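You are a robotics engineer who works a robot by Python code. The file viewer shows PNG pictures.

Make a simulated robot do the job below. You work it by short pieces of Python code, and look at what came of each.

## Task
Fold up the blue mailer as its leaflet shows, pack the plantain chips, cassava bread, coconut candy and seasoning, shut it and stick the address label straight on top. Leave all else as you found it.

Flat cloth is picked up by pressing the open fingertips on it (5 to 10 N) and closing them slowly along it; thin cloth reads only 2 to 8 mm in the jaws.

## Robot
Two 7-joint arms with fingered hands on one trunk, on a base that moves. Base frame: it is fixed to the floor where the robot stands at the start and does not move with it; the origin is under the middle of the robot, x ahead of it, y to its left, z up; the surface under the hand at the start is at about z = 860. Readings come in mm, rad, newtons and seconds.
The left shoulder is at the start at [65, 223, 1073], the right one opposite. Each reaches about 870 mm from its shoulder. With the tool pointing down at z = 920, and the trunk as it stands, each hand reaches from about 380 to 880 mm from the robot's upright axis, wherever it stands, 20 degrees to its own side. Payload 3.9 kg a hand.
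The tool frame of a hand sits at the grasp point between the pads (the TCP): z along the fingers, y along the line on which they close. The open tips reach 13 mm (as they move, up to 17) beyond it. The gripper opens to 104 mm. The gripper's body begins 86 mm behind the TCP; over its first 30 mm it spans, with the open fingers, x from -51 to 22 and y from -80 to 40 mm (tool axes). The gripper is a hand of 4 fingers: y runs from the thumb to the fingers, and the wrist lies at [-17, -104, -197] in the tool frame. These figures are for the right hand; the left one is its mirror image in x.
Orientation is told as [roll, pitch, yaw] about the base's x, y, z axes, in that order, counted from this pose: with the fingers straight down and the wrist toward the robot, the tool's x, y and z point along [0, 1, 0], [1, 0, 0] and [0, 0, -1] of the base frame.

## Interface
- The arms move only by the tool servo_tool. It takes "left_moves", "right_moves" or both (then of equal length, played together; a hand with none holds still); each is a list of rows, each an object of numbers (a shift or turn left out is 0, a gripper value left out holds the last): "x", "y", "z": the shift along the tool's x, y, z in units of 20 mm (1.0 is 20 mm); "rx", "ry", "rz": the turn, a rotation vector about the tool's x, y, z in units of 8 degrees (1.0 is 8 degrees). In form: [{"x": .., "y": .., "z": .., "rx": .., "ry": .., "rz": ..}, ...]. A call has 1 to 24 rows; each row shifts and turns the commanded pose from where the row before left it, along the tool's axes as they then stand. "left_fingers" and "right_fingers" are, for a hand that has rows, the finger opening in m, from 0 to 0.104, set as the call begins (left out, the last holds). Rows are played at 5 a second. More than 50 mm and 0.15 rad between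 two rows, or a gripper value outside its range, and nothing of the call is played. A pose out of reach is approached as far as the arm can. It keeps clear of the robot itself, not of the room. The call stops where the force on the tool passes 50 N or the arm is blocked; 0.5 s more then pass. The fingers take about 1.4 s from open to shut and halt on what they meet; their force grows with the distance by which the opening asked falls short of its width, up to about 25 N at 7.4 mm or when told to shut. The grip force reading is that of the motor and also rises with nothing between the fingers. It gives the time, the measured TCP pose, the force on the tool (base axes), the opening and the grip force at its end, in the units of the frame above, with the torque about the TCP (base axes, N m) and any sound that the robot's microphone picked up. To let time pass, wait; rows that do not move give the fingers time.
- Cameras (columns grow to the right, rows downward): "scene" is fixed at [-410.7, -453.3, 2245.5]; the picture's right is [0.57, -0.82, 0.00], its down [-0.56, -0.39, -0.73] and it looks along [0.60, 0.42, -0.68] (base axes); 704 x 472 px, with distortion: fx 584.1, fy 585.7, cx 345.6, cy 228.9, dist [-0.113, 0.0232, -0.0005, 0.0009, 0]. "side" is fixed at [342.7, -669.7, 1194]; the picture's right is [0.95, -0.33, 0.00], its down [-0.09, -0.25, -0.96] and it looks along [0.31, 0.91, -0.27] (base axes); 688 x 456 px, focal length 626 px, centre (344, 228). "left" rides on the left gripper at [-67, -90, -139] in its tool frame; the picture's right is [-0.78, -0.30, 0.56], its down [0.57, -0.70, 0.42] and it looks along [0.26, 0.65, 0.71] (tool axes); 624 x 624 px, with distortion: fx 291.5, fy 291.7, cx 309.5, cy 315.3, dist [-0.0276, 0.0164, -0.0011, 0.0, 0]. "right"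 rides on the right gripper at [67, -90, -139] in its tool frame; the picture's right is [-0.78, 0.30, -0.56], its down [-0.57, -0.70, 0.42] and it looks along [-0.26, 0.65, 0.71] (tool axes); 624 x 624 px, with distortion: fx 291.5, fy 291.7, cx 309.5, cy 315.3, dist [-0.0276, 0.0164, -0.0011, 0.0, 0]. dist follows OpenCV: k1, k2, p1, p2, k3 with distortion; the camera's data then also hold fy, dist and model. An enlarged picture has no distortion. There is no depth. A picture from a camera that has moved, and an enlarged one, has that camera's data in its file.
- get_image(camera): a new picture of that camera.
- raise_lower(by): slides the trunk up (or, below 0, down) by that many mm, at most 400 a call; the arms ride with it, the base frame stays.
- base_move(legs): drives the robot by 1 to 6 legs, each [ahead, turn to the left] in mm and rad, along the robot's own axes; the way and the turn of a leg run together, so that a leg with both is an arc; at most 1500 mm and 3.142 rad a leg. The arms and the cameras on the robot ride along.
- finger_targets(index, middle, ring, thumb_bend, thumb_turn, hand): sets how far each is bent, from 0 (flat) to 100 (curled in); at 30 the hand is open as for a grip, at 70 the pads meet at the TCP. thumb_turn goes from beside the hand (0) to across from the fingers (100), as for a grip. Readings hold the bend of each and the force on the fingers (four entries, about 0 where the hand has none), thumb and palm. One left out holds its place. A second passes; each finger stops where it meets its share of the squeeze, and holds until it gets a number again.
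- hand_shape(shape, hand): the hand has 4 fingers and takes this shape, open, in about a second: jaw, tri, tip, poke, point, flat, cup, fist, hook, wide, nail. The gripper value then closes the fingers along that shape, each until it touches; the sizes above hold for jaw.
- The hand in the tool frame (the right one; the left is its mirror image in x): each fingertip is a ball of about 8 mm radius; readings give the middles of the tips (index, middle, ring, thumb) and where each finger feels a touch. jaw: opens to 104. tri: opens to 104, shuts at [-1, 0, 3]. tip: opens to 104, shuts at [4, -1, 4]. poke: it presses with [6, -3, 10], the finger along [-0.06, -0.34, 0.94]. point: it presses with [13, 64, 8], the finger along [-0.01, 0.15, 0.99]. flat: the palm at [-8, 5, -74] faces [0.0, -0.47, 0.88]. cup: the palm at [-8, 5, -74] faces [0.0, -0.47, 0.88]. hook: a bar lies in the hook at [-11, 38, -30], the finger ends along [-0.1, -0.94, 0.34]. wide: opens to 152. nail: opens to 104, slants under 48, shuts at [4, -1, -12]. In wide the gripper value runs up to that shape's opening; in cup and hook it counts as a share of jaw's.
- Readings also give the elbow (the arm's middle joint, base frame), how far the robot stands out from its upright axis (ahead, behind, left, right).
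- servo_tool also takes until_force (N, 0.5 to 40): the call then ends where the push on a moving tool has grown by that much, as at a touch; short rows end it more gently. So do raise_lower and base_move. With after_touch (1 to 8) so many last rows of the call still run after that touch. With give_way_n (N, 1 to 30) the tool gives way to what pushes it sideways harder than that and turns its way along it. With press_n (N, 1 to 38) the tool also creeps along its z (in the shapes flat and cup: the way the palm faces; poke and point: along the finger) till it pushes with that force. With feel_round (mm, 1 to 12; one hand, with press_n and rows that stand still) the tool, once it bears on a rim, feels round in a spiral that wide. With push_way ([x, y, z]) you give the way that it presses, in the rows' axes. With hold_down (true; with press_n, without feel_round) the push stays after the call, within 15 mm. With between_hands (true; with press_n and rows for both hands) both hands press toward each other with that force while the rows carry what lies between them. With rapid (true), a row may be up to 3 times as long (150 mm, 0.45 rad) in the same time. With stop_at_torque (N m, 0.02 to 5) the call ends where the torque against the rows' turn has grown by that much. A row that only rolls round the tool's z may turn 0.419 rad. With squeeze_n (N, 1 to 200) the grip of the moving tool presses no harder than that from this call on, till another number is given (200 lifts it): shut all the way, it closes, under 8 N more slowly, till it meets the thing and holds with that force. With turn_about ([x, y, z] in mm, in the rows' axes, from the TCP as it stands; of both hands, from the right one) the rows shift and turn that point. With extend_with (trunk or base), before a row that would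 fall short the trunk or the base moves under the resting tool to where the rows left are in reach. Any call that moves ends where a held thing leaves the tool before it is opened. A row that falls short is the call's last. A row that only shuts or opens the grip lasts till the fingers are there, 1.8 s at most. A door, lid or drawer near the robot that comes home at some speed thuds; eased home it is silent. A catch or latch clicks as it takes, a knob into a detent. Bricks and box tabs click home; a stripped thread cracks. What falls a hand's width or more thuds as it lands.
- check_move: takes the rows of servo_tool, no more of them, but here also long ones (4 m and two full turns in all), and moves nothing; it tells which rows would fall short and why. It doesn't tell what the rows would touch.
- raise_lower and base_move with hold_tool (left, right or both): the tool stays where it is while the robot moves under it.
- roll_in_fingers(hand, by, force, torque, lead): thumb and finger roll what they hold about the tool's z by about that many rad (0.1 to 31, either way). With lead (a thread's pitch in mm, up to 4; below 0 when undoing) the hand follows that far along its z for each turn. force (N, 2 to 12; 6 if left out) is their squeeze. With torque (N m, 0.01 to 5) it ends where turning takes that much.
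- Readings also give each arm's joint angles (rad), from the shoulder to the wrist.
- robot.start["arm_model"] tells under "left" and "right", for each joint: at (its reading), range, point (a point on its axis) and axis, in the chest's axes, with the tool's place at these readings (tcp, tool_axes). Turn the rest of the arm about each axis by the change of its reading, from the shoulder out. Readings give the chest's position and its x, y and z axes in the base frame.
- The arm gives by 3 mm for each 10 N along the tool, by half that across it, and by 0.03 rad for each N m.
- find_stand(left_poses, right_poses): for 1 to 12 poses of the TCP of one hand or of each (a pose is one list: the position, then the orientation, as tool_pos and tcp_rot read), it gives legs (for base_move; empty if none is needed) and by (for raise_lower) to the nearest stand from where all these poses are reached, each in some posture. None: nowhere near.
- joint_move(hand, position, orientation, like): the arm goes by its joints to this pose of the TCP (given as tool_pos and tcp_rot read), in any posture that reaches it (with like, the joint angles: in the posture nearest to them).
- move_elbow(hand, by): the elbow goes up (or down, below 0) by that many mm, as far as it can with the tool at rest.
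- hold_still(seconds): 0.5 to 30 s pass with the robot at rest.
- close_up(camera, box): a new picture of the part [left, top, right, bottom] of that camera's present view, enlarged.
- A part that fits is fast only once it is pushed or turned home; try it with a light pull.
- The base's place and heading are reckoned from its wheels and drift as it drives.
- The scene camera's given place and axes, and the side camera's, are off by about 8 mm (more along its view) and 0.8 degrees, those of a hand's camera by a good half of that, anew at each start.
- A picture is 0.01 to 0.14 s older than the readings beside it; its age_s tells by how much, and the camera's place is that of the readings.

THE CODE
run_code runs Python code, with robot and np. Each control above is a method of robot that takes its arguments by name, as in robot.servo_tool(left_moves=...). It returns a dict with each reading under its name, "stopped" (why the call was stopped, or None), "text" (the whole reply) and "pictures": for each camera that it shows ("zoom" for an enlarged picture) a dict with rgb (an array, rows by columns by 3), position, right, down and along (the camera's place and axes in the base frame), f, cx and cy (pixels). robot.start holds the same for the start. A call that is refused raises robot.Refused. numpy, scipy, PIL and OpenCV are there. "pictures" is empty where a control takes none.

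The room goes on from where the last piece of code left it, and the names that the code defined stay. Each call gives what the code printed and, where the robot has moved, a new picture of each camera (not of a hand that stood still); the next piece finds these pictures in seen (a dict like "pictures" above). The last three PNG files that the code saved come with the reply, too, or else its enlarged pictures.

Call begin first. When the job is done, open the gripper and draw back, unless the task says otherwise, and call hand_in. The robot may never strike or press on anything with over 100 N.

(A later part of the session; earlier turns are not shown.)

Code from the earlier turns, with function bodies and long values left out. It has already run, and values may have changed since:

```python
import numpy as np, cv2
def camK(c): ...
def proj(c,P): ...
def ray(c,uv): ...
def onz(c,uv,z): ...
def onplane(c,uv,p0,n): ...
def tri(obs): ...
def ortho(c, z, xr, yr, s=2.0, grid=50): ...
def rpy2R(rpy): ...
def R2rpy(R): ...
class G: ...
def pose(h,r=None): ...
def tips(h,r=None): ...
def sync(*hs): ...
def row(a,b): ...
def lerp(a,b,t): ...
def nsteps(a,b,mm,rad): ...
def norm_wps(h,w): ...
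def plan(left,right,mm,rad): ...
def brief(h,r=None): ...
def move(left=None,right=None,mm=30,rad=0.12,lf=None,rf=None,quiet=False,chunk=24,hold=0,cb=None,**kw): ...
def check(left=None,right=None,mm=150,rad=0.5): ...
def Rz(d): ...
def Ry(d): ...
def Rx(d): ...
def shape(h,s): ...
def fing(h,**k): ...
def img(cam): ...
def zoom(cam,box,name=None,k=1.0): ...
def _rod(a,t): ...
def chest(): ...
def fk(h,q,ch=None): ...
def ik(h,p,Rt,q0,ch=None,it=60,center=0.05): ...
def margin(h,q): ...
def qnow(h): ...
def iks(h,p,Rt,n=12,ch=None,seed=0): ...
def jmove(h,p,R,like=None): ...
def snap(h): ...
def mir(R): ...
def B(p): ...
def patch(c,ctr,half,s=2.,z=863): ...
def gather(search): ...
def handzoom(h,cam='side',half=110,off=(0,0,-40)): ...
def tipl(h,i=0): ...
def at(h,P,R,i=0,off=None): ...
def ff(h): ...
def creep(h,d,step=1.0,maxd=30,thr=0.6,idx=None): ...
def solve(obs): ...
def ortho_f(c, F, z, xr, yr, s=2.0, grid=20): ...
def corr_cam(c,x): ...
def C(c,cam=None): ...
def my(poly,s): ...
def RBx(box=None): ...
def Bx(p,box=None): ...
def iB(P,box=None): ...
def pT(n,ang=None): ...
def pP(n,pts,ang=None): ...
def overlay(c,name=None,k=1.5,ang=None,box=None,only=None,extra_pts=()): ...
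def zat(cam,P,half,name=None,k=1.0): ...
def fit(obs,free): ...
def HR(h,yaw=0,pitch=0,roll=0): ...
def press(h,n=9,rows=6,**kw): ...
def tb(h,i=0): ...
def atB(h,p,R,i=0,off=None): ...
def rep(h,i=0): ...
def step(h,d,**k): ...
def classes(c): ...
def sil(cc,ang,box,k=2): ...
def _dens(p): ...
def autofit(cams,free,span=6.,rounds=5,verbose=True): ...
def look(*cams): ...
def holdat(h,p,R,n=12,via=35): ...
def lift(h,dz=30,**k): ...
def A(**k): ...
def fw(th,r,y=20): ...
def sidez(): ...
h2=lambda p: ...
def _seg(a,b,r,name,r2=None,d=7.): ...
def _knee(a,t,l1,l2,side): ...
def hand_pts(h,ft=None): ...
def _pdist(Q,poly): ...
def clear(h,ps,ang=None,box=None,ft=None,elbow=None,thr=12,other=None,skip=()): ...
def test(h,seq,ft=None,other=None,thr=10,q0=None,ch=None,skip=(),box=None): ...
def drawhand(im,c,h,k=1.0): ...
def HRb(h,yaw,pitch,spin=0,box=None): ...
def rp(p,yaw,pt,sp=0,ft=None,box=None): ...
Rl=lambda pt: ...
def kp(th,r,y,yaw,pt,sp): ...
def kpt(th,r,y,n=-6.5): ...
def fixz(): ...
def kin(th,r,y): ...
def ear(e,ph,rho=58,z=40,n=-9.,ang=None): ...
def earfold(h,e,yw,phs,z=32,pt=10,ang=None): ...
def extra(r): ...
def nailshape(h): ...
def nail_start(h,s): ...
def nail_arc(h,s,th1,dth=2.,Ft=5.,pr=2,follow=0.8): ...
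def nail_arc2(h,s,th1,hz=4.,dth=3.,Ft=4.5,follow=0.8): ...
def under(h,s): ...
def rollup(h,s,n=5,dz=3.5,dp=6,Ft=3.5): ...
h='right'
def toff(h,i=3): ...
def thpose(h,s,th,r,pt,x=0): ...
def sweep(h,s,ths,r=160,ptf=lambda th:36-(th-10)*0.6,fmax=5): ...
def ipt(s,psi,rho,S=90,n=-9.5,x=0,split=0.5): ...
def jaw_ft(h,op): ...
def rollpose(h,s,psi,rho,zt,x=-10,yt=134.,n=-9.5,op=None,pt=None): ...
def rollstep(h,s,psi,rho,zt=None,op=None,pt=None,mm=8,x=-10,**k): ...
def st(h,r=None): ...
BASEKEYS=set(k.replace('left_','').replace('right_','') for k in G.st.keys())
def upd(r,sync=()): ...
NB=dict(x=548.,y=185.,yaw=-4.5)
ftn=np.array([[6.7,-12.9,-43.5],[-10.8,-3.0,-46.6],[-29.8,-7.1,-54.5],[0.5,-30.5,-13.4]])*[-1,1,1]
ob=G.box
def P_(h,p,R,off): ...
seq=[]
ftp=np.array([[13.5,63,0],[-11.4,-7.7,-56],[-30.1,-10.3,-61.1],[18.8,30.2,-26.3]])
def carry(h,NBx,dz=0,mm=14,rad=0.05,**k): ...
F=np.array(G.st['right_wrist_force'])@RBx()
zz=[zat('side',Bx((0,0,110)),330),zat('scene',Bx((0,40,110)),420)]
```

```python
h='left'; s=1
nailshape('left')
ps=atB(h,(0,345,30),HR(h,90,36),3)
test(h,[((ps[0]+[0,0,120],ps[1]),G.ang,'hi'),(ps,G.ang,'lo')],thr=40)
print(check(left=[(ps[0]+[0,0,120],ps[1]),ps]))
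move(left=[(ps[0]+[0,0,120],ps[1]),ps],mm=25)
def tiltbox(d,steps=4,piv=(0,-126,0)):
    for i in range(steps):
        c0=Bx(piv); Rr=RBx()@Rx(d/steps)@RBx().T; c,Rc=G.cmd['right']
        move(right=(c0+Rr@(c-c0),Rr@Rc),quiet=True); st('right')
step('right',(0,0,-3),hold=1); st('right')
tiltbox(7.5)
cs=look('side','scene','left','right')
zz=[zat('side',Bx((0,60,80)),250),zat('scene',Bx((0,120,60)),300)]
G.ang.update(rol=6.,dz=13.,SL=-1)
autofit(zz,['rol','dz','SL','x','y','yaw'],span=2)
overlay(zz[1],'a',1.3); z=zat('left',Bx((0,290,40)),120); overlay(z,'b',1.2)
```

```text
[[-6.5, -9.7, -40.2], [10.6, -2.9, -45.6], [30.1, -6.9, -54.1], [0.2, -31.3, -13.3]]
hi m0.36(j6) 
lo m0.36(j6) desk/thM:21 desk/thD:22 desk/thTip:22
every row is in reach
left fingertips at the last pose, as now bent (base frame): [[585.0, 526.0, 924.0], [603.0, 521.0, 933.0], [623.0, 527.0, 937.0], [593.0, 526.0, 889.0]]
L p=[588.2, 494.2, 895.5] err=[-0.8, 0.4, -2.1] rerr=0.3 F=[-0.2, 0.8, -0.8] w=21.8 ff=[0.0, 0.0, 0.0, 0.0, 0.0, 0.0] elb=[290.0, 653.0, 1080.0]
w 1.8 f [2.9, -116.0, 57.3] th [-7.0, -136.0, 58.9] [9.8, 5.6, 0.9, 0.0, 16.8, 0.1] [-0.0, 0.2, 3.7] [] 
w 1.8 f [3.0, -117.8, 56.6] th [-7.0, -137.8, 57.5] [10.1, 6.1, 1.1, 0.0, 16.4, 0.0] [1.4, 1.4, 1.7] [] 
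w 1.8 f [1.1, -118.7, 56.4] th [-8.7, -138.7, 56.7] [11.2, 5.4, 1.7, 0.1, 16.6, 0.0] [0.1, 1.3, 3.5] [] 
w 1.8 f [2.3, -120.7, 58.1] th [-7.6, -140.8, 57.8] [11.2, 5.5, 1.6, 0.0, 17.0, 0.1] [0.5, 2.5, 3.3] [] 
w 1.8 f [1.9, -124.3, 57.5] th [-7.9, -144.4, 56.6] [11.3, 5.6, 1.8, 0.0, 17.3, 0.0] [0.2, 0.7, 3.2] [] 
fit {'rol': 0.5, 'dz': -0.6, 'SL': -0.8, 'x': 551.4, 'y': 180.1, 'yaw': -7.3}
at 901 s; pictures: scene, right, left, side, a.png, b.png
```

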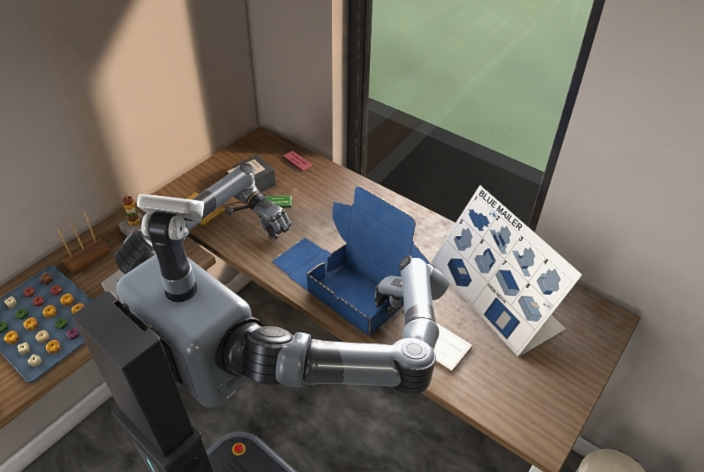

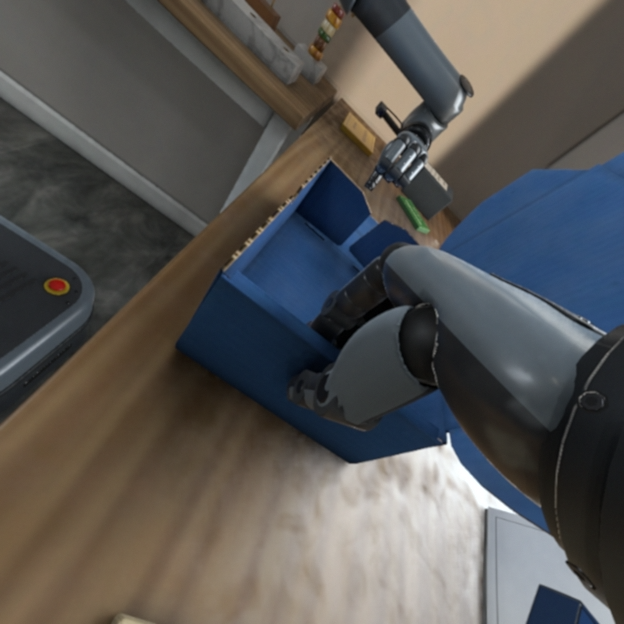

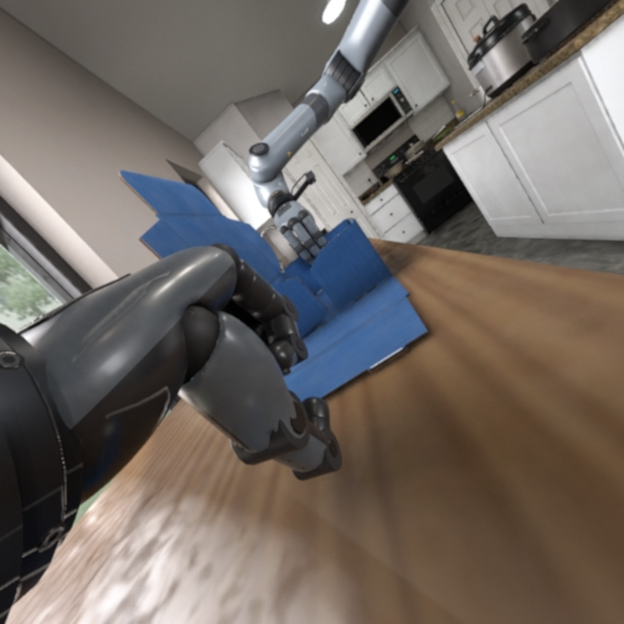

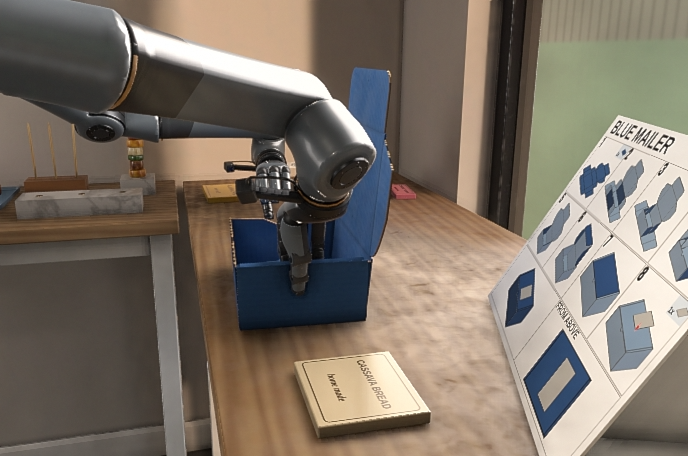

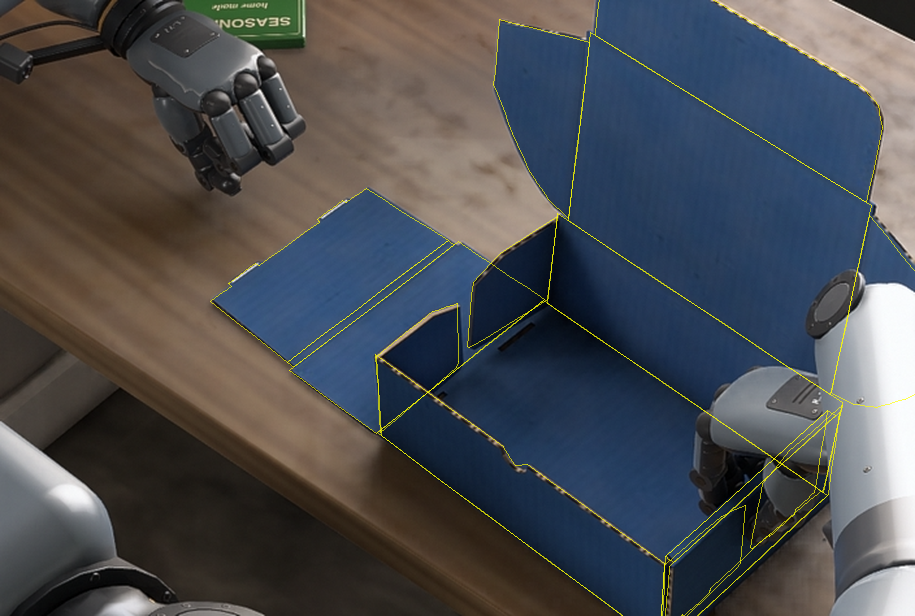

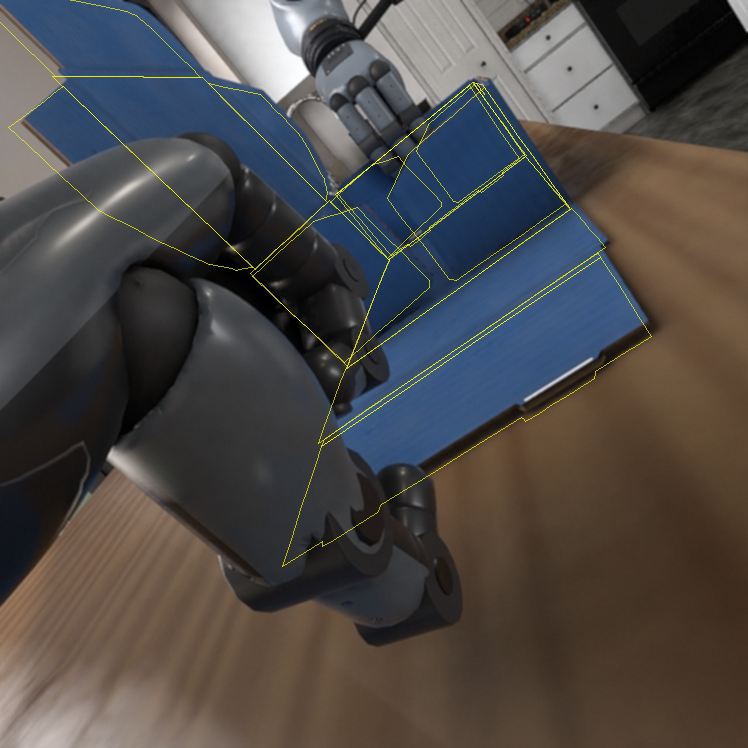

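```python
G.ang.update(rol=0.,dz=0.,SL=0.)
move(right=G.cmd['right'],rf=0,hold=3,quiet=True,squeeze_n=200); st('right')
for i in range(4):
    if G.st['right_wrist_force'][2]<9: step('right',(0,0,-2),hold=1); st('right')
tiltbox(7,steps=4,piv=(0,-126,0))
cs=look('side','scene','left','right')
zz=[zat('side',Bx((0,60,80)),250),zat('scene',Bx((0,120,60)),300)]
G.ang.update(rol=3.,dz=6.,SL=-1)
autofit(zz,['rol','dz','SL','x','y','yaw'],span=2)
overlay(zz[1],'a',1.3); z=zat('left',Bx((0,290,40)),120); overlay(z,'b',1.2)
```

```text
w 1.5 f [1.2, -120.6, 57.4] th [-9.0, -139.9, 56.3] [15.6, 8.6, 2.2, 0.1, 25.8, 0.1] [0.0, 0.5, 2.5] [] 
w 1.6 f [1.2, -120.5, 57.2] th [-9.0, -139.8, 56.1] [15.7, 8.8, 2.2, 0.0, 26.5, 0.0] [-0.1, 0.4, 5.6] [] 
w 1.7 f [1.2, -120.4, 57.0] th [-9.0, -139.7, 55.9] [15.9, 9.0, 2.2, 0.1, 27.4, 0.1] [-0.4, -0.7, 9.6] [] 
w 1.8 f [1.2, -120.3, 56.7] th [-9.0, -140.0, 56.0] [17.1, 9.2, 2.8, 0.1, 27.7, 0.1] [-1.0, 0.4, 10.1] [] 
w 1.8 f [1.7, -122.5, 57.1] th [-8.6, -142.1, 55.9] [17.4, 9.2, 3.0, 0.0, 27.7, 0.1] [-1.3, 0.8, 10.1] [] 
w 1.8 f [0.8, -122.3, 58.0] th [-9.4, -141.8, 56.2] [17.7, 9.2, 2.8, 0.0, 27.5, 0.0] [-0.3, 1.9, 9.0] [] 
w 1.9 f [1.8, -125.0, 58.3] th [-8.5, -144.5, 55.9] [17.9, 9.0, 3.0, 0.1, 27.9, 0.1] [-1.4, 2.4, 10.9] [] 
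fit {'rol': 5.0, 'dz': 10.0, 'SL': 0.5, 'x': 551.2, 'y': 177.4, 'yaw': -7.4}
at 905 s; pictures: scene, right, side, a.png, b.png
```

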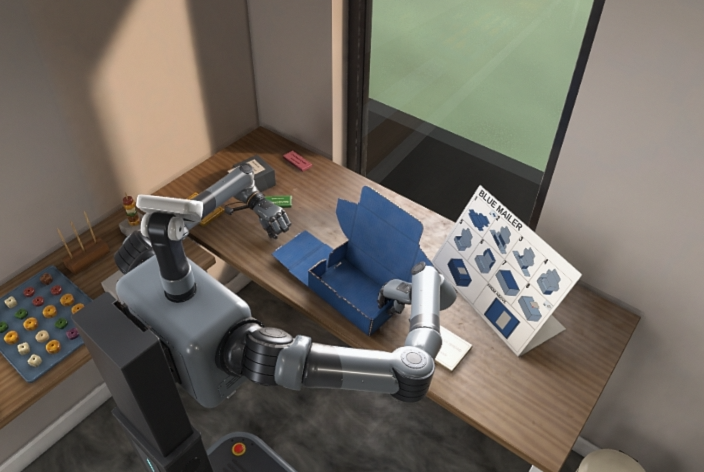

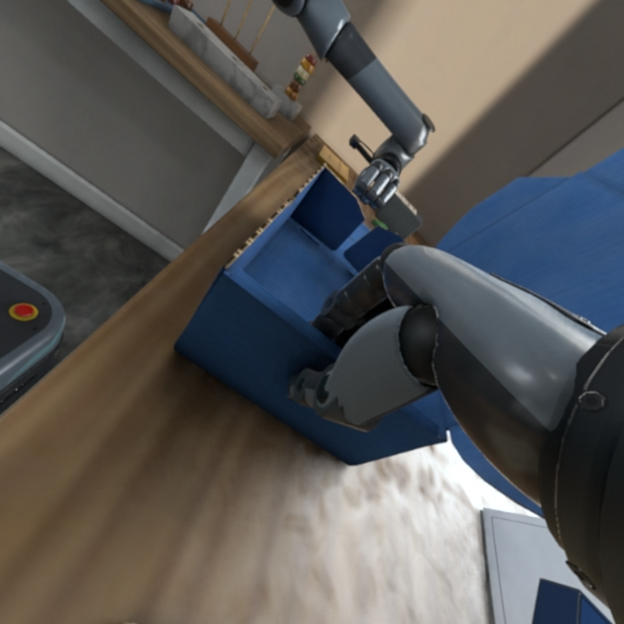

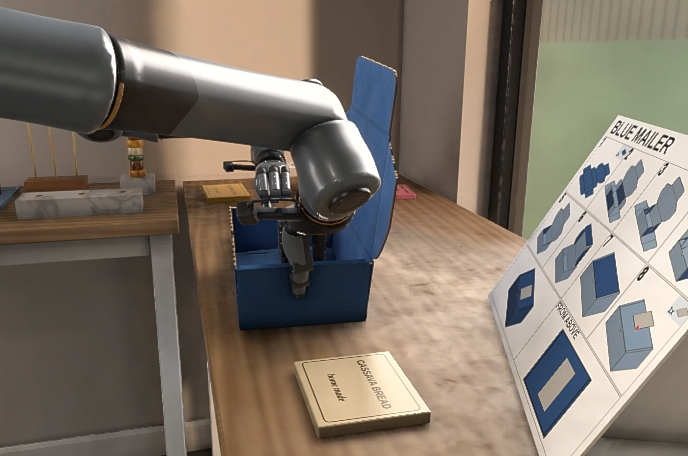

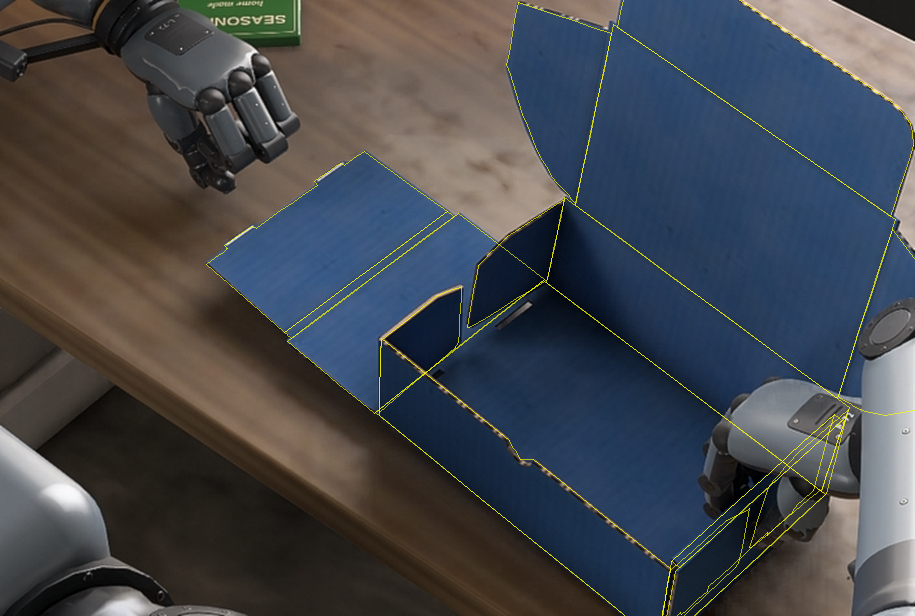

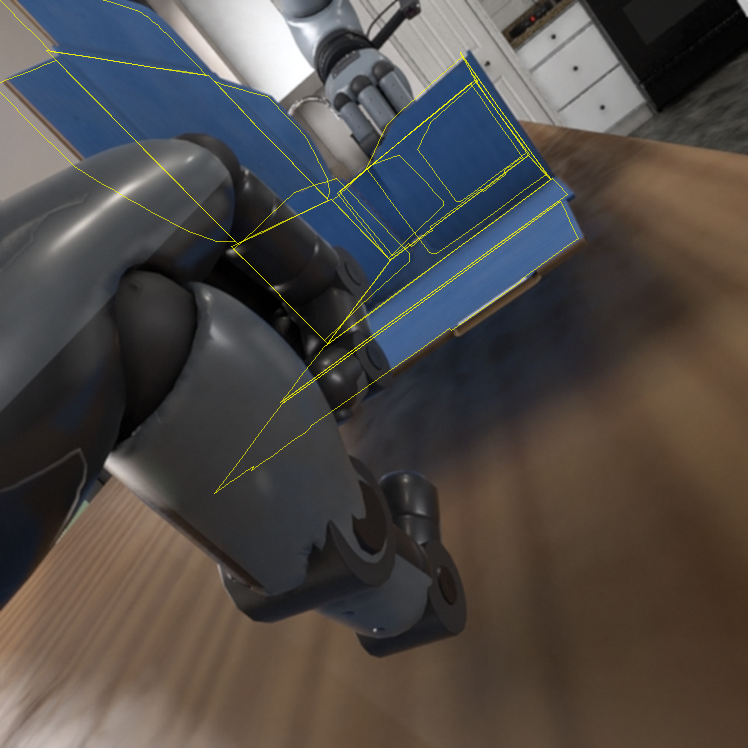

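```python
print(pP('IL',(0,295)))
R=HR(h,90,36)
move(left=atB(h,(0,325,23),R,3),mm=10,quiet=True); rep(h,3)
for y in (315,307,300,293,287,282):
    move(left=atB(h,(0,y,23.5),R,3),mm=8,quiet=True); print(y,tb(h,3).tolist(),ff(h).tolist())
    if ff(h).max()>0.6: break
cs=look('side','scene','left','right')
z=zat('scene',Bx((0,260,40)),140,'a'); z=zat('left',Bx((0,290,40)),120,'b')
```

```text
[1.42108547e-14 2.93741292e+02 3.86925908e+01]
l tip [1.1, 325.6, 22.6] ff [0.1, 0.0, 0.0, 0.1, 0.1, 0.1] F [0.4, 0.2, 0.4] None
315 [0.1, 315.1, 23.3] [0.0, 0.1, 0.0, 0.0, 0.0, 0.1]
307 [-0.2, 308.6, 25.5] [0.1, 0.1, 0.0, 0.1, 0.0, 0.1]
300 [-0.4, 301.0, 23.4] [0.0, 0.0, 0.1, 0.0, 0.0, 0.1]
293 [0.8, 292.7, 24.2] [0.1, 0.0, 0.0, 0.0, 0.0, 0.1]
287 [1.8, 286.6, 24.3] [0.0, 0.0, 0.0, 0.1, 0.0, 0.1]
282 [-0.5, 282.0, 23.9] [0.0, 0.0, 0.0, 0.1, 0.0, 0.1]
at 910 s; pictures: scene, left, side, a.png, b.png
```

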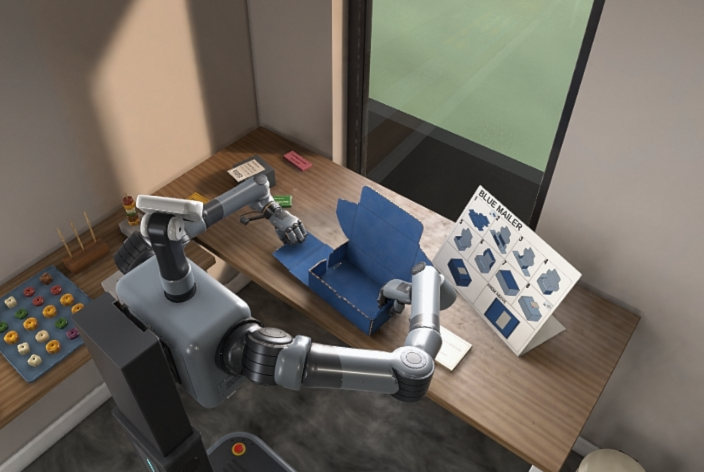

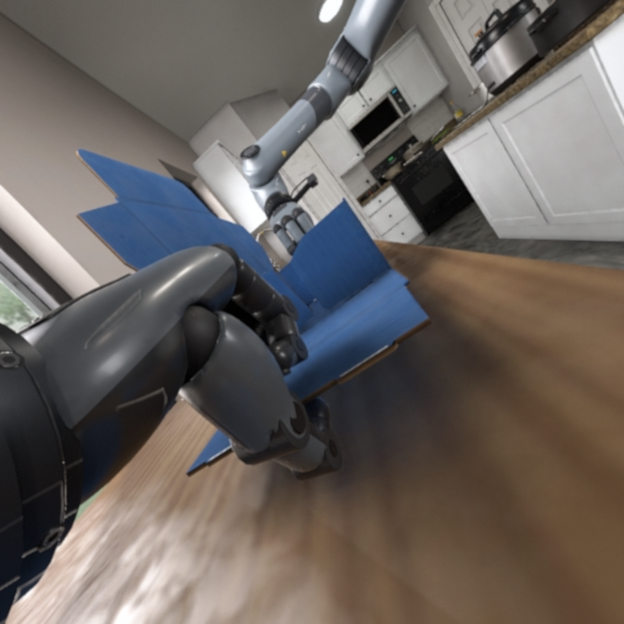

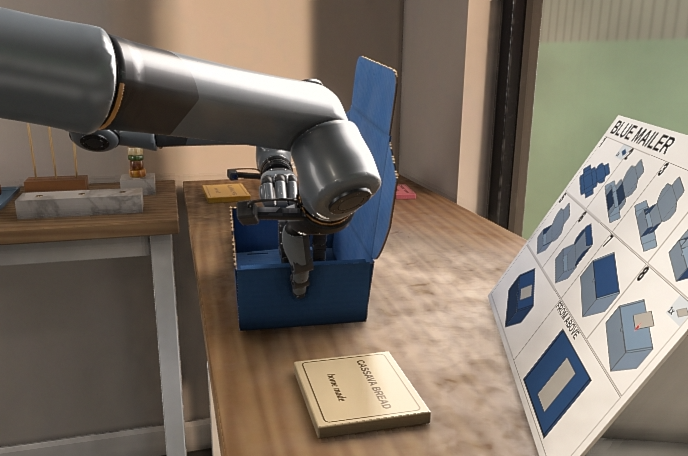

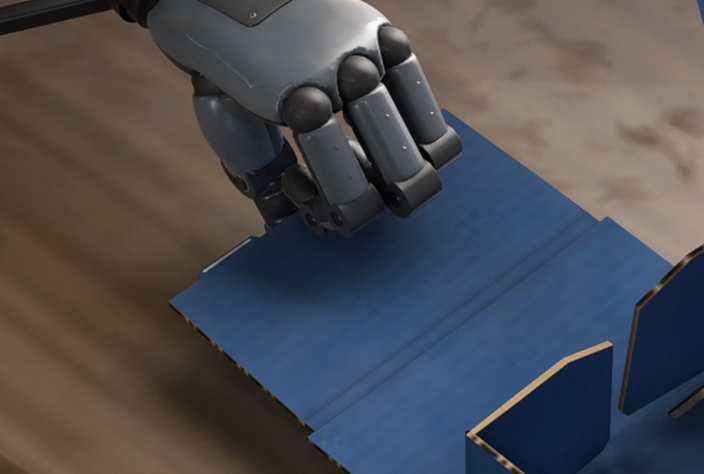

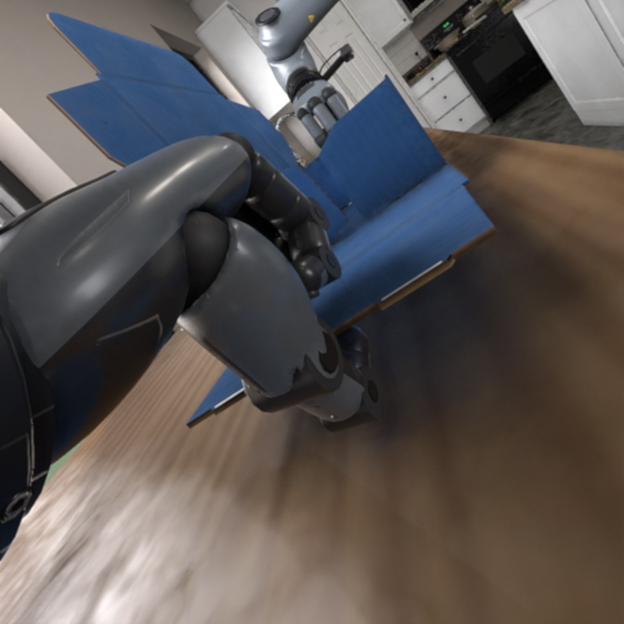

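```python
tiltbox(-6,steps=3); print(ff('left'))
step('right',(0,0,4),hold=1); st('right')
move(right=G.cmd['right'],rf=14,hold=3,quiet=True); st('right')
move(right=G.cmd['right'],rf=40,hold=3,quiet=True); st('right'); print(ff('left'))
lift('right',100,mm=15); print(ff('right'))
shape('right','point'); upd(robot.hold_still(seconds=0.5)); print(G.st['right_fingertips'])
cs=look('side','scene')
zz=[zat('side',Bx((0,60,80)),250),zat('scene',Bx((0,120,60)),300)]
G.ang.update(rol=3.,dz=6.,SL=2)
autofit(zz,['rol','dz','SL','x','y','yaw'],span=2)
overlay(zz[1],'a',1.3)
R=HR('right',88,-15)
test('right',[(atB('right',(0,-5,z),R),G.ang,str(z)) for z in (130,60,18)],thr=15)
```

```text
w 2.0 f [1.9, -120.6, 58.3] th [-7.9, -139.3, 55.1] [17.3, 8.0, 3.3, 0.0, 28.4, 0.1] [-0.9, -0.4, 11.7] [] 
w 2.0 f [2.2, -118.5, 58.1] th [-7.7, -137.3, 55.5] [16.8, 7.7, 3.3, 0.0, 29.2, 0.1] [-0.4, -2.1, 12.9] [] 
w 2.0 f [2.7, -117.2, 57.4] th [-7.4, -137.7, 55.4] [16.5, 7.4, 3.0, 0.1, 28.1, 0.0] [-1.8, -0.9, 9.7] [] 
[0.  0.  0.  0.1 0.4 0. ]
w 1.9 f [2.7, -117.4, 57.8] th [-7.4, -137.9, 55.9] [16.0, 7.1, 2.9, 0.0, 26.0, 0.1] [0.6, 0.4, 2.6] [] 
w 16.6 f [3.1, -110.3, 55.9] th [-6.2, -141.9, 53.3] [0.1, 0.0, 0.2, 0.0, 0.0, 0.0] [0.2, 0.0, 0.4] [] 
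w 39.5 f [1.1, -96.1, 54.0] th [-7.8, -153.9, 47.8] [0.1, 0.0, 0.0, 0.0, 0.0, 0.0] [0.1, 0.2, -0.6] [] 
[0.  0.  0.1 0.  0.4 0. ]
[0.  0.  0.  0.  0.1 0.1]
[[12.5, 63.5, -0.4], [-11.4, -7.5, -55.9], [-29.7, -9.8, -61.9], [18.1, 30.0, -26.4]]
fit {'rol': 1.5, 'dz': 2.5, 'SL': 7.8, 'x': 551.6, 'y': 176.8, 'yaw': -7.5}
130 m0.76(j6) 
60 m0.82(j6) 
18 m0.85(j6) base/idxTip:5 desk/idxTip:10 base/idxD:14
at 919 s; pictures: scene, right, side, a.png
```

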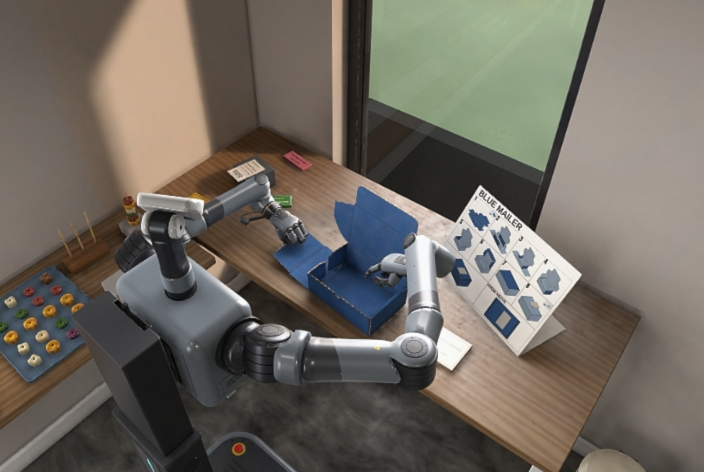

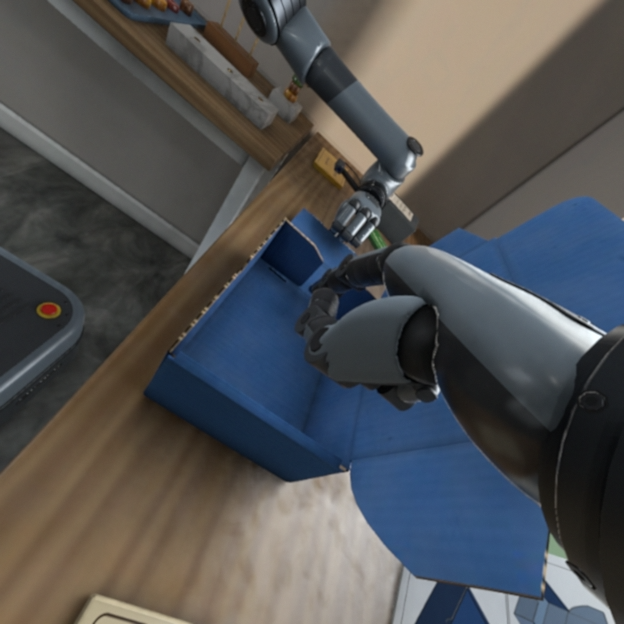

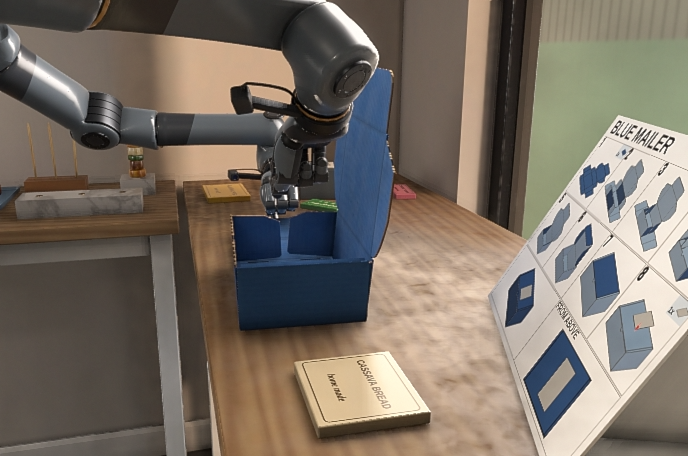

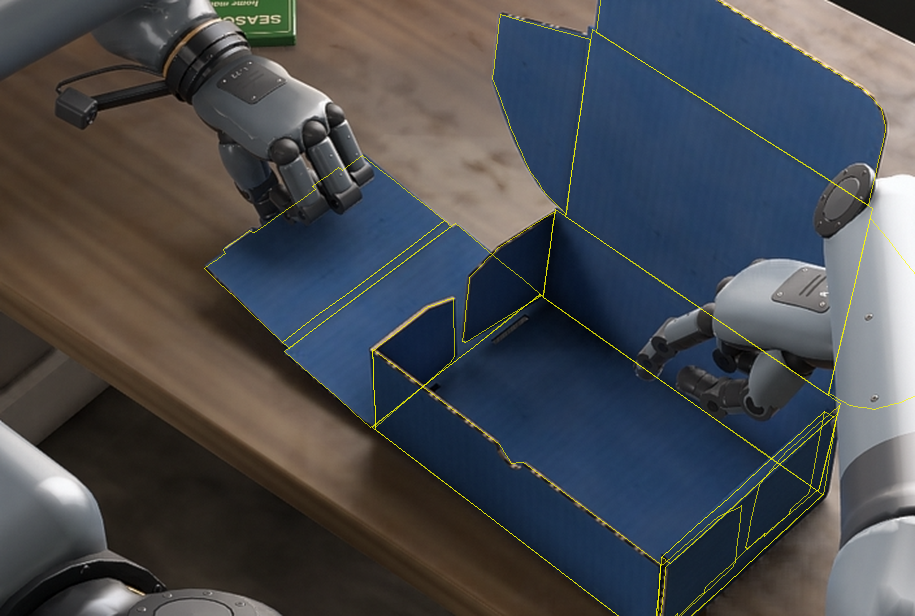

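```python
R=HR('right',88,-15)
move(right=atB('right',(0,-5,130),R),mm=20,quiet=True)
holdat('right',(0,-5),R,18,via=30)
G.ang.update(rol=0.,dz=0.,SL=10.)
rep('left',3)
sweep('left',1,[10,13,16,20,24,28,32,36,40,45],r=160)
cs=look('scene'); z=zat('scene',Bx((0,150,60)),220,'a')
```

```text
r tip [-1.2, -6.7, 9.7] ff [17.1, 0.0, 0.0, 0.0, 0.1, 0.1] F [-1.7, -3.5, 17.4] [[14.5, 67.5, 6.2], None, None, None]
l tip [-1.9, 280.9, 23.1] ff [0.1, 0.0, 0.0, 0.0, 0.5, 0.0] F [0.8, 0.3, -0.2] [None, None, None, [-1.1, -25.1, -17.5]]
10 [-1.0, 282.1, 28.7] [0.1, 0.1, 0.0, 0.1, 0.6, 0.0] [0.2, -3.4, 8.2]
13 [0.2, 279.8, 37.1] [0.0, 0.1, 0.0, 0.0, 0.6, 0.0] [-0.4, -3.6, 7.2]
16 [-0.6, 277.2, 45.4] [0.1, 0.0, 0.0, 0.0, 0.7, 0.1] [-0.8, -3.8, 6.7]
20 [-1.2, 276.7, 56.3] [0.0, 0.0, 0.1, 0.0, 0.9, 0.0] [-1.2, -4.6, 7.1]
24 [0.3, 269.9, 67.6] [0.0, 0.1, 0.0, 0.0, 0.8, 0.0] [-0.4, -5.4, 6.1]
28 [-2.7, 266.3, 76.4] [0.1, 0.0, 0.0, 0.1, 0.9, 0.0] [-0.5, -5.7, 4.4]
32 [-1.4, 261.3, 85.6] [0.0, 0.1, 0.0, 0.0, 0.8, 0.1] [-0.1, -6.5, 5.9]
36 [-1.7, 254.0, 94.5] [0.0, 0.0, 0.0, 0.1, 0.8, 0.1] [-0.1, -6.8, 5.6]
40 [-1.7, 247.0, 104.7] [0.1, 0.0, 0.0, 0.0, 1.0, 0.0] [-0.4, -6.9, 6.0]
45 [-1.5, 236.5, 114.4] [0.1, 0.0, 0.1, 0.0, 0.9, 0.1] [-0.6, -8.3, 5.4]
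at 935 s; pictures: scene, right, left, side, a.png
```

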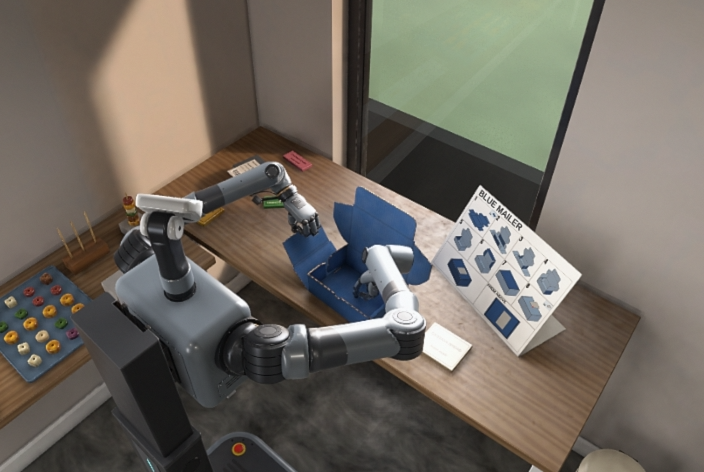

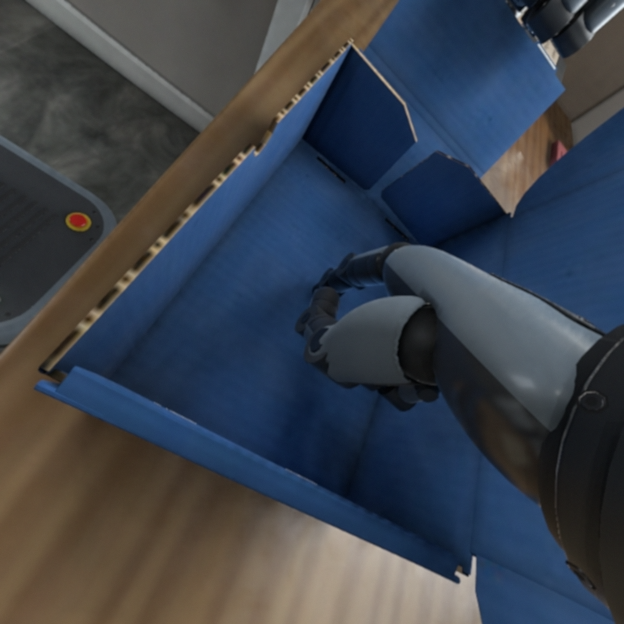

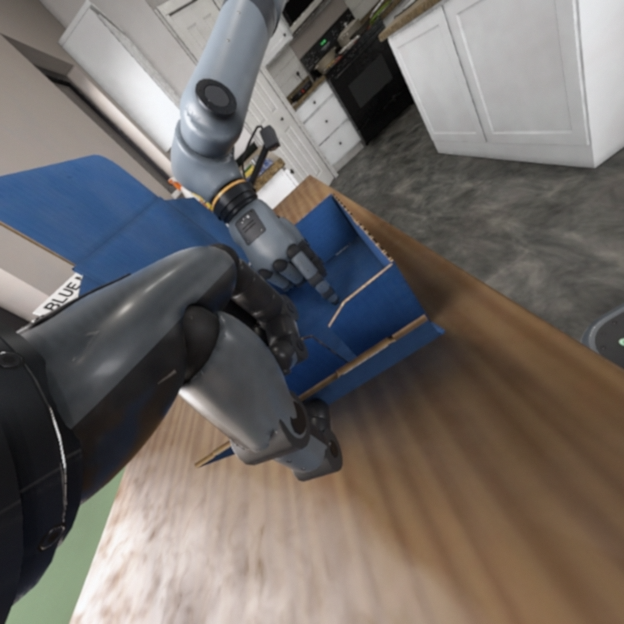

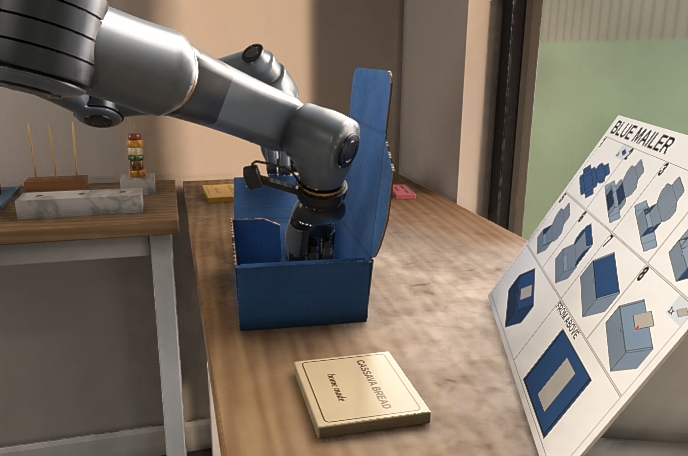

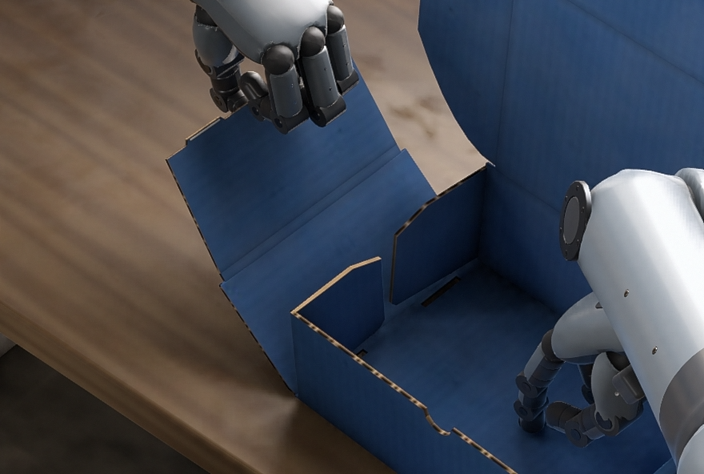

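```python
sweep('left',1,[50,55,60,65,70,75,80,84,88],r=lambda th:158-(th-45)*0.09,fmax=4)
if ff(h)[4]>0.15:
    for psi in (8,14,20,26,32,38,44,50):
        p,a=ipt(s,psi,66); move(left=atB(h,p,HR(h,90,-10),3),mm=7,quiet=True); print(psi,tb(h,3).tolist(),ff(h).tolist(),toff(h))
        if ff(h).max()>5: break
    upd(robot.hold_still(seconds=15)); rep(h,3); rep('right')
cs=look('scene'); z=zat('scene',Bx((0,120,80)),190,'a')
```

```text
50 [-1.5, 227.7, 122.8] [0.0, 0.1, 0.1, 0.1, 1.0, 0.1] [-0.5, -8.0, 5.2]
55 [-1.3, 214.1, 130.4] [0.1, 0.1, 0.1, 0.0, 0.9, 0.0] [-0.5, -8.5, 3.8]
60 [-0.0, 203.7, 137.5] [0.1, 0.0, 0.0, 0.1, 0.8, 0.0] [-0.8, -7.3, 4.1]
65 [-1.7, 192.4, 144.5] [0.0, 0.0, 0.0, 0.0, 0.8, 0.0] [-0.9, -9.3, 2.0]
70 [0.0, 179.2, 147.6] [0.0, 0.0, 0.1, 0.0, 0.8, 0.1] [-0.1, -8.9, 1.0]
75 [-2.2, 164.6, 151.9] [0.0, 0.0, 0.1, 0.1, 0.9, 0.0] [-1.0, -8.4, 0.8]
80 [-0.6, 152.2, 154.8] [0.0, 0.0, 0.0, 0.1, 0.7, 0.0] [-0.2, -9.1, -0.6]
84 [-0.7, 139.9, 156.7] [0.0, 0.1, 0.1, 0.0, 0.8, 0.1] [-1.6, -8.4, -2.3]
88 [-1.2, 129.8, 155.5] [0.1, 0.0, 0.0, 0.0, 0.7, 0.0] [-0.8, -8.1, -2.1]
8 [-0.0, 124.9, 156.7] [0.1, 0.0, 0.0, 0.0, 0.7, 0.0] [-1.6, -7.8, -2.4]
14 [-0.4, 117.8, 155.1] [0.0, 0.1, 0.0, 0.0, 0.5, 0.0] [0.4, -7.4, -2.4]
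20 [-2.1, 109.3, 156.9] [0.0, 0.0, 0.1, 0.0, 1.1, 0.1] [-0.6, -8.3, -2.2]
26 [-0.4, 103.1, 154.1] [0.0, 0.1, 0.0, 0.1, 1.6, 0.0] [2.4, -5.9, -6.9]
32 [-1.1, 97.3, 150.3] [0.1, 0.2, 0.0, 0.0, 1.9, 0.0] [4.6, -5.0, -8.7]
38 [-1.5, 89.7, 147.6] [0.0, 0.0, 0.0, 0.0, 2.1, 0.0] [3.9, -5.2, -9.1]
44 [-0.5, 84.0, 144.6] [0.0, 0.1, 0.1, 0.0, 1.8, 0.0] [4.9, -4.6, -9.8]
50 [-0.3, 78.9, 140.4] [0.1, 0.1, 0.0, 0.0, 2.2, 0.1] [5.2, -5.2, -10.3]
l tip [-0.3, 78.4, 139.0] ff [0.0, 0.1, 0.0, 0.1, 1.4, 0.0] F [-0.3, 1.5, 0.4] [None, None, None, [5.4, -24.5, -5.0]]
r tip [-0.9, -3.9, 8.8] ff [18.6, 0.0, 0.0, 0.0, 0.0, 0.0] F [0.1, -4.2, 19.0] [[14.2, 68.6, 6.2], None, None, None]
at 964 s; pictures: scene, right, left, side, a.png
```

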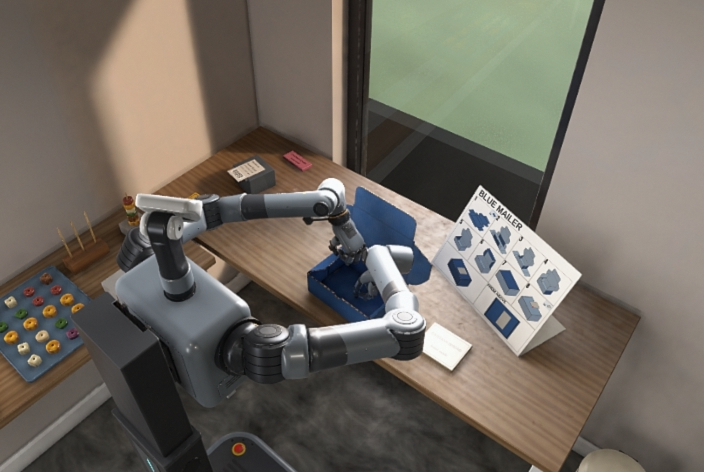

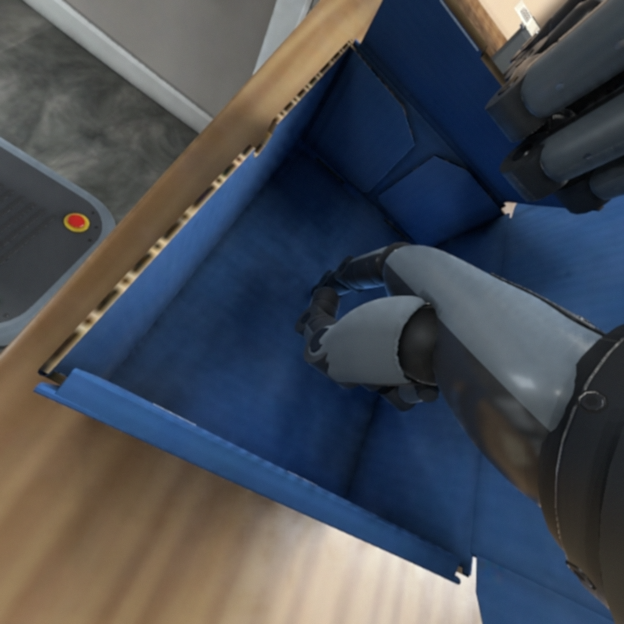

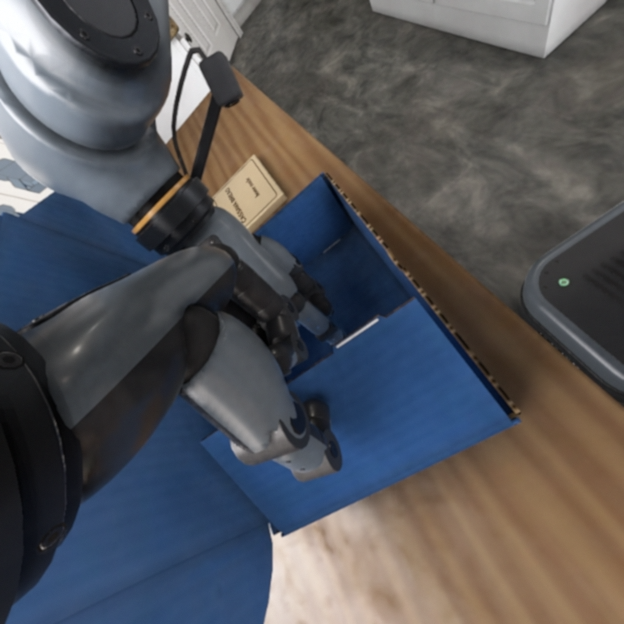

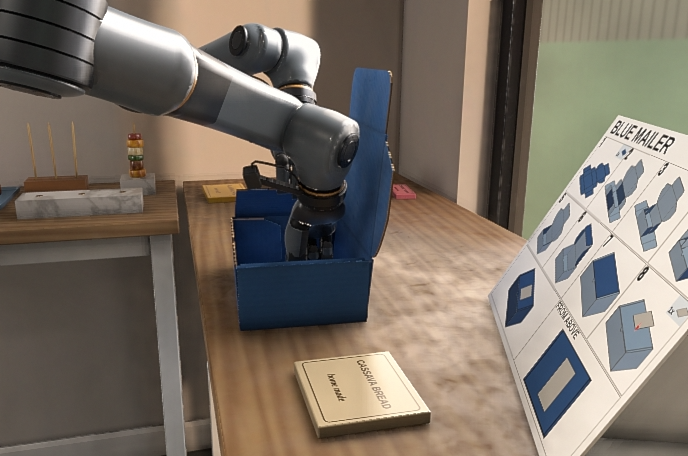

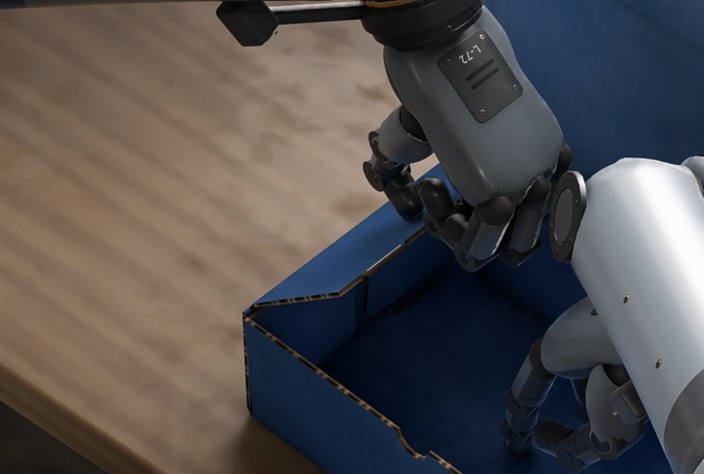

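```python
for psi in (40,30,20,10,0,-10,-20,-28):
    p,a=ipt(s,psi,66); move(left=atB(h,p,HR(h,90,-10),3),mm=8,quiet=True); print(psi,tb(h,3).tolist(),ff(h).tolist(),toff(h))
    if ff(h).max()<0.2: break
step(h,(0,4,4),mm=8); step(h,(0,0,50),mm=12); print(ff(h))
move(left=(Bx((-8,215,235)),HR(h,90,15)),mm=20,quiet=True)
shape(h,'jaw'); move(left=G.cmd[h],lf=104,hold=4,squeeze_n=200); print(G.st['left_fingertips'])
G.ang.update(SL=68,ML=16,IL=17)
cs=look('side','scene'); zz=[zat('side',Bx((0,0,110)),330),zat('scene',Bx((0,40,110)),380)]
autofit(zz,['SL','ML','IL','K','x','y','yaw'],span=3)
overlay(zz[1],'a',1.3)
ps,*_=rollpose(h,s,-25,60,None,op=104,pt=25)
move(left=[(ps[0]+RBx()@[0,25,45],ps[1]),(ps[0]+RBx()@[0,12,0],ps[1])],mm=20,quiet=True); print(ff(h))
for psi,rho,op in ((-25,60,104),(-12,60,104),(0,60,104),(15,59,104),(30,58,104),(45,57,96),(60,56,86),(72,55,76),(82,54,68)):
    rollstep(h,s,psi,rho,op=op,pt=25)
    if ff(h).max()>6: break
z=zat('scene',Bx((0,100,80)),170,'b')
```

```text
40 [-0.3, 86.8, 146.5] [0.1, 0.0, 0.0, 0.0, 1.1, 0.0] [5.0, -5.1, -9.3]
30 [-0.7, 97.9, 153.3] [0.0, 0.0, 0.0, 0.0, 0.5, 0.1] [4.4, -5.6, -9.2]
20 [-1.4, 108.9, 157.6] [0.1, 0.0, 0.0, 0.1, 0.3, 0.0] [1.5, -7.0, -5.1]
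10 [-1.0, 121.3, 157.1] [0.1, 0.1, 0.1, 0.0, 0.3, 0.0] [0.6, -7.6, -2.5]
0 [-0.7, 133.1, 155.4] [0.1, 0.0, 0.0, 0.1, 0.2, 0.0] None
-10 [-0.6, 145.8, 154.4] [0.1, 0.0, 0.0, 0.0, 0.2, 0.0] None
-20 [1.1, 158.3, 148.7] [0.1, 0.1, 0.0, 0.1, 0.0, 0.0] None
[0.  0.1 0.  0.1 0.1 0. ]
L p=[571.1, 389.0, 1095.9] err=[-0.5, -2.0, 0.9] rerr=0.2 F=[-0.8, 1.1, -0.3] w=101.2 ff=[0.1, 0.1, 0.0, 0.0, 0.1, 0.0] elb=[307.0, 686.0, 1154.0]
[[-12.5, 57.8, 2.8], [11.0, 60.4, 4.2], [34.6, 59.6, -0.2], [0.1, -60.1, 1.3]]
fit {'SL': 65.6, 'ML': 13.4, 'IL': 16.8, 'K': 84.0, 'x': 551.6, 'y': 175.1, 'yaw': -7.7}
[0.  0.1 0.  0.  0.  0. ]
-25 op104/101 pt25 f [-0.2, 160.1, 140.7] th [-11.2, 270.7, 92.6] [0.0, 0.0, 0.0, 0.0, 0.0, 0.0] [-0.5, 0.3, 0.8] [] 
-12 op104/101 pt25 f [-0.2, 147.6, 146.7] th [-11.2, 258.2, 98.6] [0.1, 0.1, 0.1, 0.1, 0.0, 0.1] [0.4, -0.8, 0.1] [] 
0 op104/101 pt25 f [-0.3, 134.0, 149.9] th [-11.3, 244.5, 101.8] [0.0, 0.3, 0.0, 0.0, 0.1, 0.0] [-0.3, 0.8, -0.6] [] 
15 op104/100 pt25 f [0.0, 118.8, 151.7] th [-10.5, 228.0, 102.7] [0.0, 0.4, 0.1, 0.1, 0.0, 0.0] [-0.5, 0.9, 0.1] [] 
30 op104/101 pt25 f [0.8, 102.5, 146.1] th [-10.5, 213.3, 97.2] [0.1, 0.4, 0.0, 0.0, 0.0, 0.0] [1.0, 0.1, 0.0] [] 
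45 op96/92 pt25 f [2.2, 88.8, 136.2] th [-8.2, 191.5, 89.8] [0.0, 1.4, 0.0, 0.1, 0.0, 0.1] [-0.3, 2.1, 1.1] [] 
60 op86/85 pt25 f [0.6, 79.7, 124.1] th [-10.5, 169.7, 82.7] [0.1, 1.9, 0.1, 0.1, 0.1, 0.0] [-0.3, 1.7, 2.2] [] 
72 op76/69 pt25 f [1.0, 74.8, 115.6] th [-9.8, 142.5, 83.1] [2.4, 0.0, 0.1, 0.0, 0.0, 0.0] [-0.9, -0.1, 2.6] [] 
82 op68/76 pt25 f [0.1, 63.1, 109.2] th [-10.5, 148.3, 69.7] [0.1, 1.9, 0.0, 0.0, 0.0, 0.0] [0.3, 0.2, 1.6] []
at 988 s; pictures: scene, left, side, a.png, b.png
```

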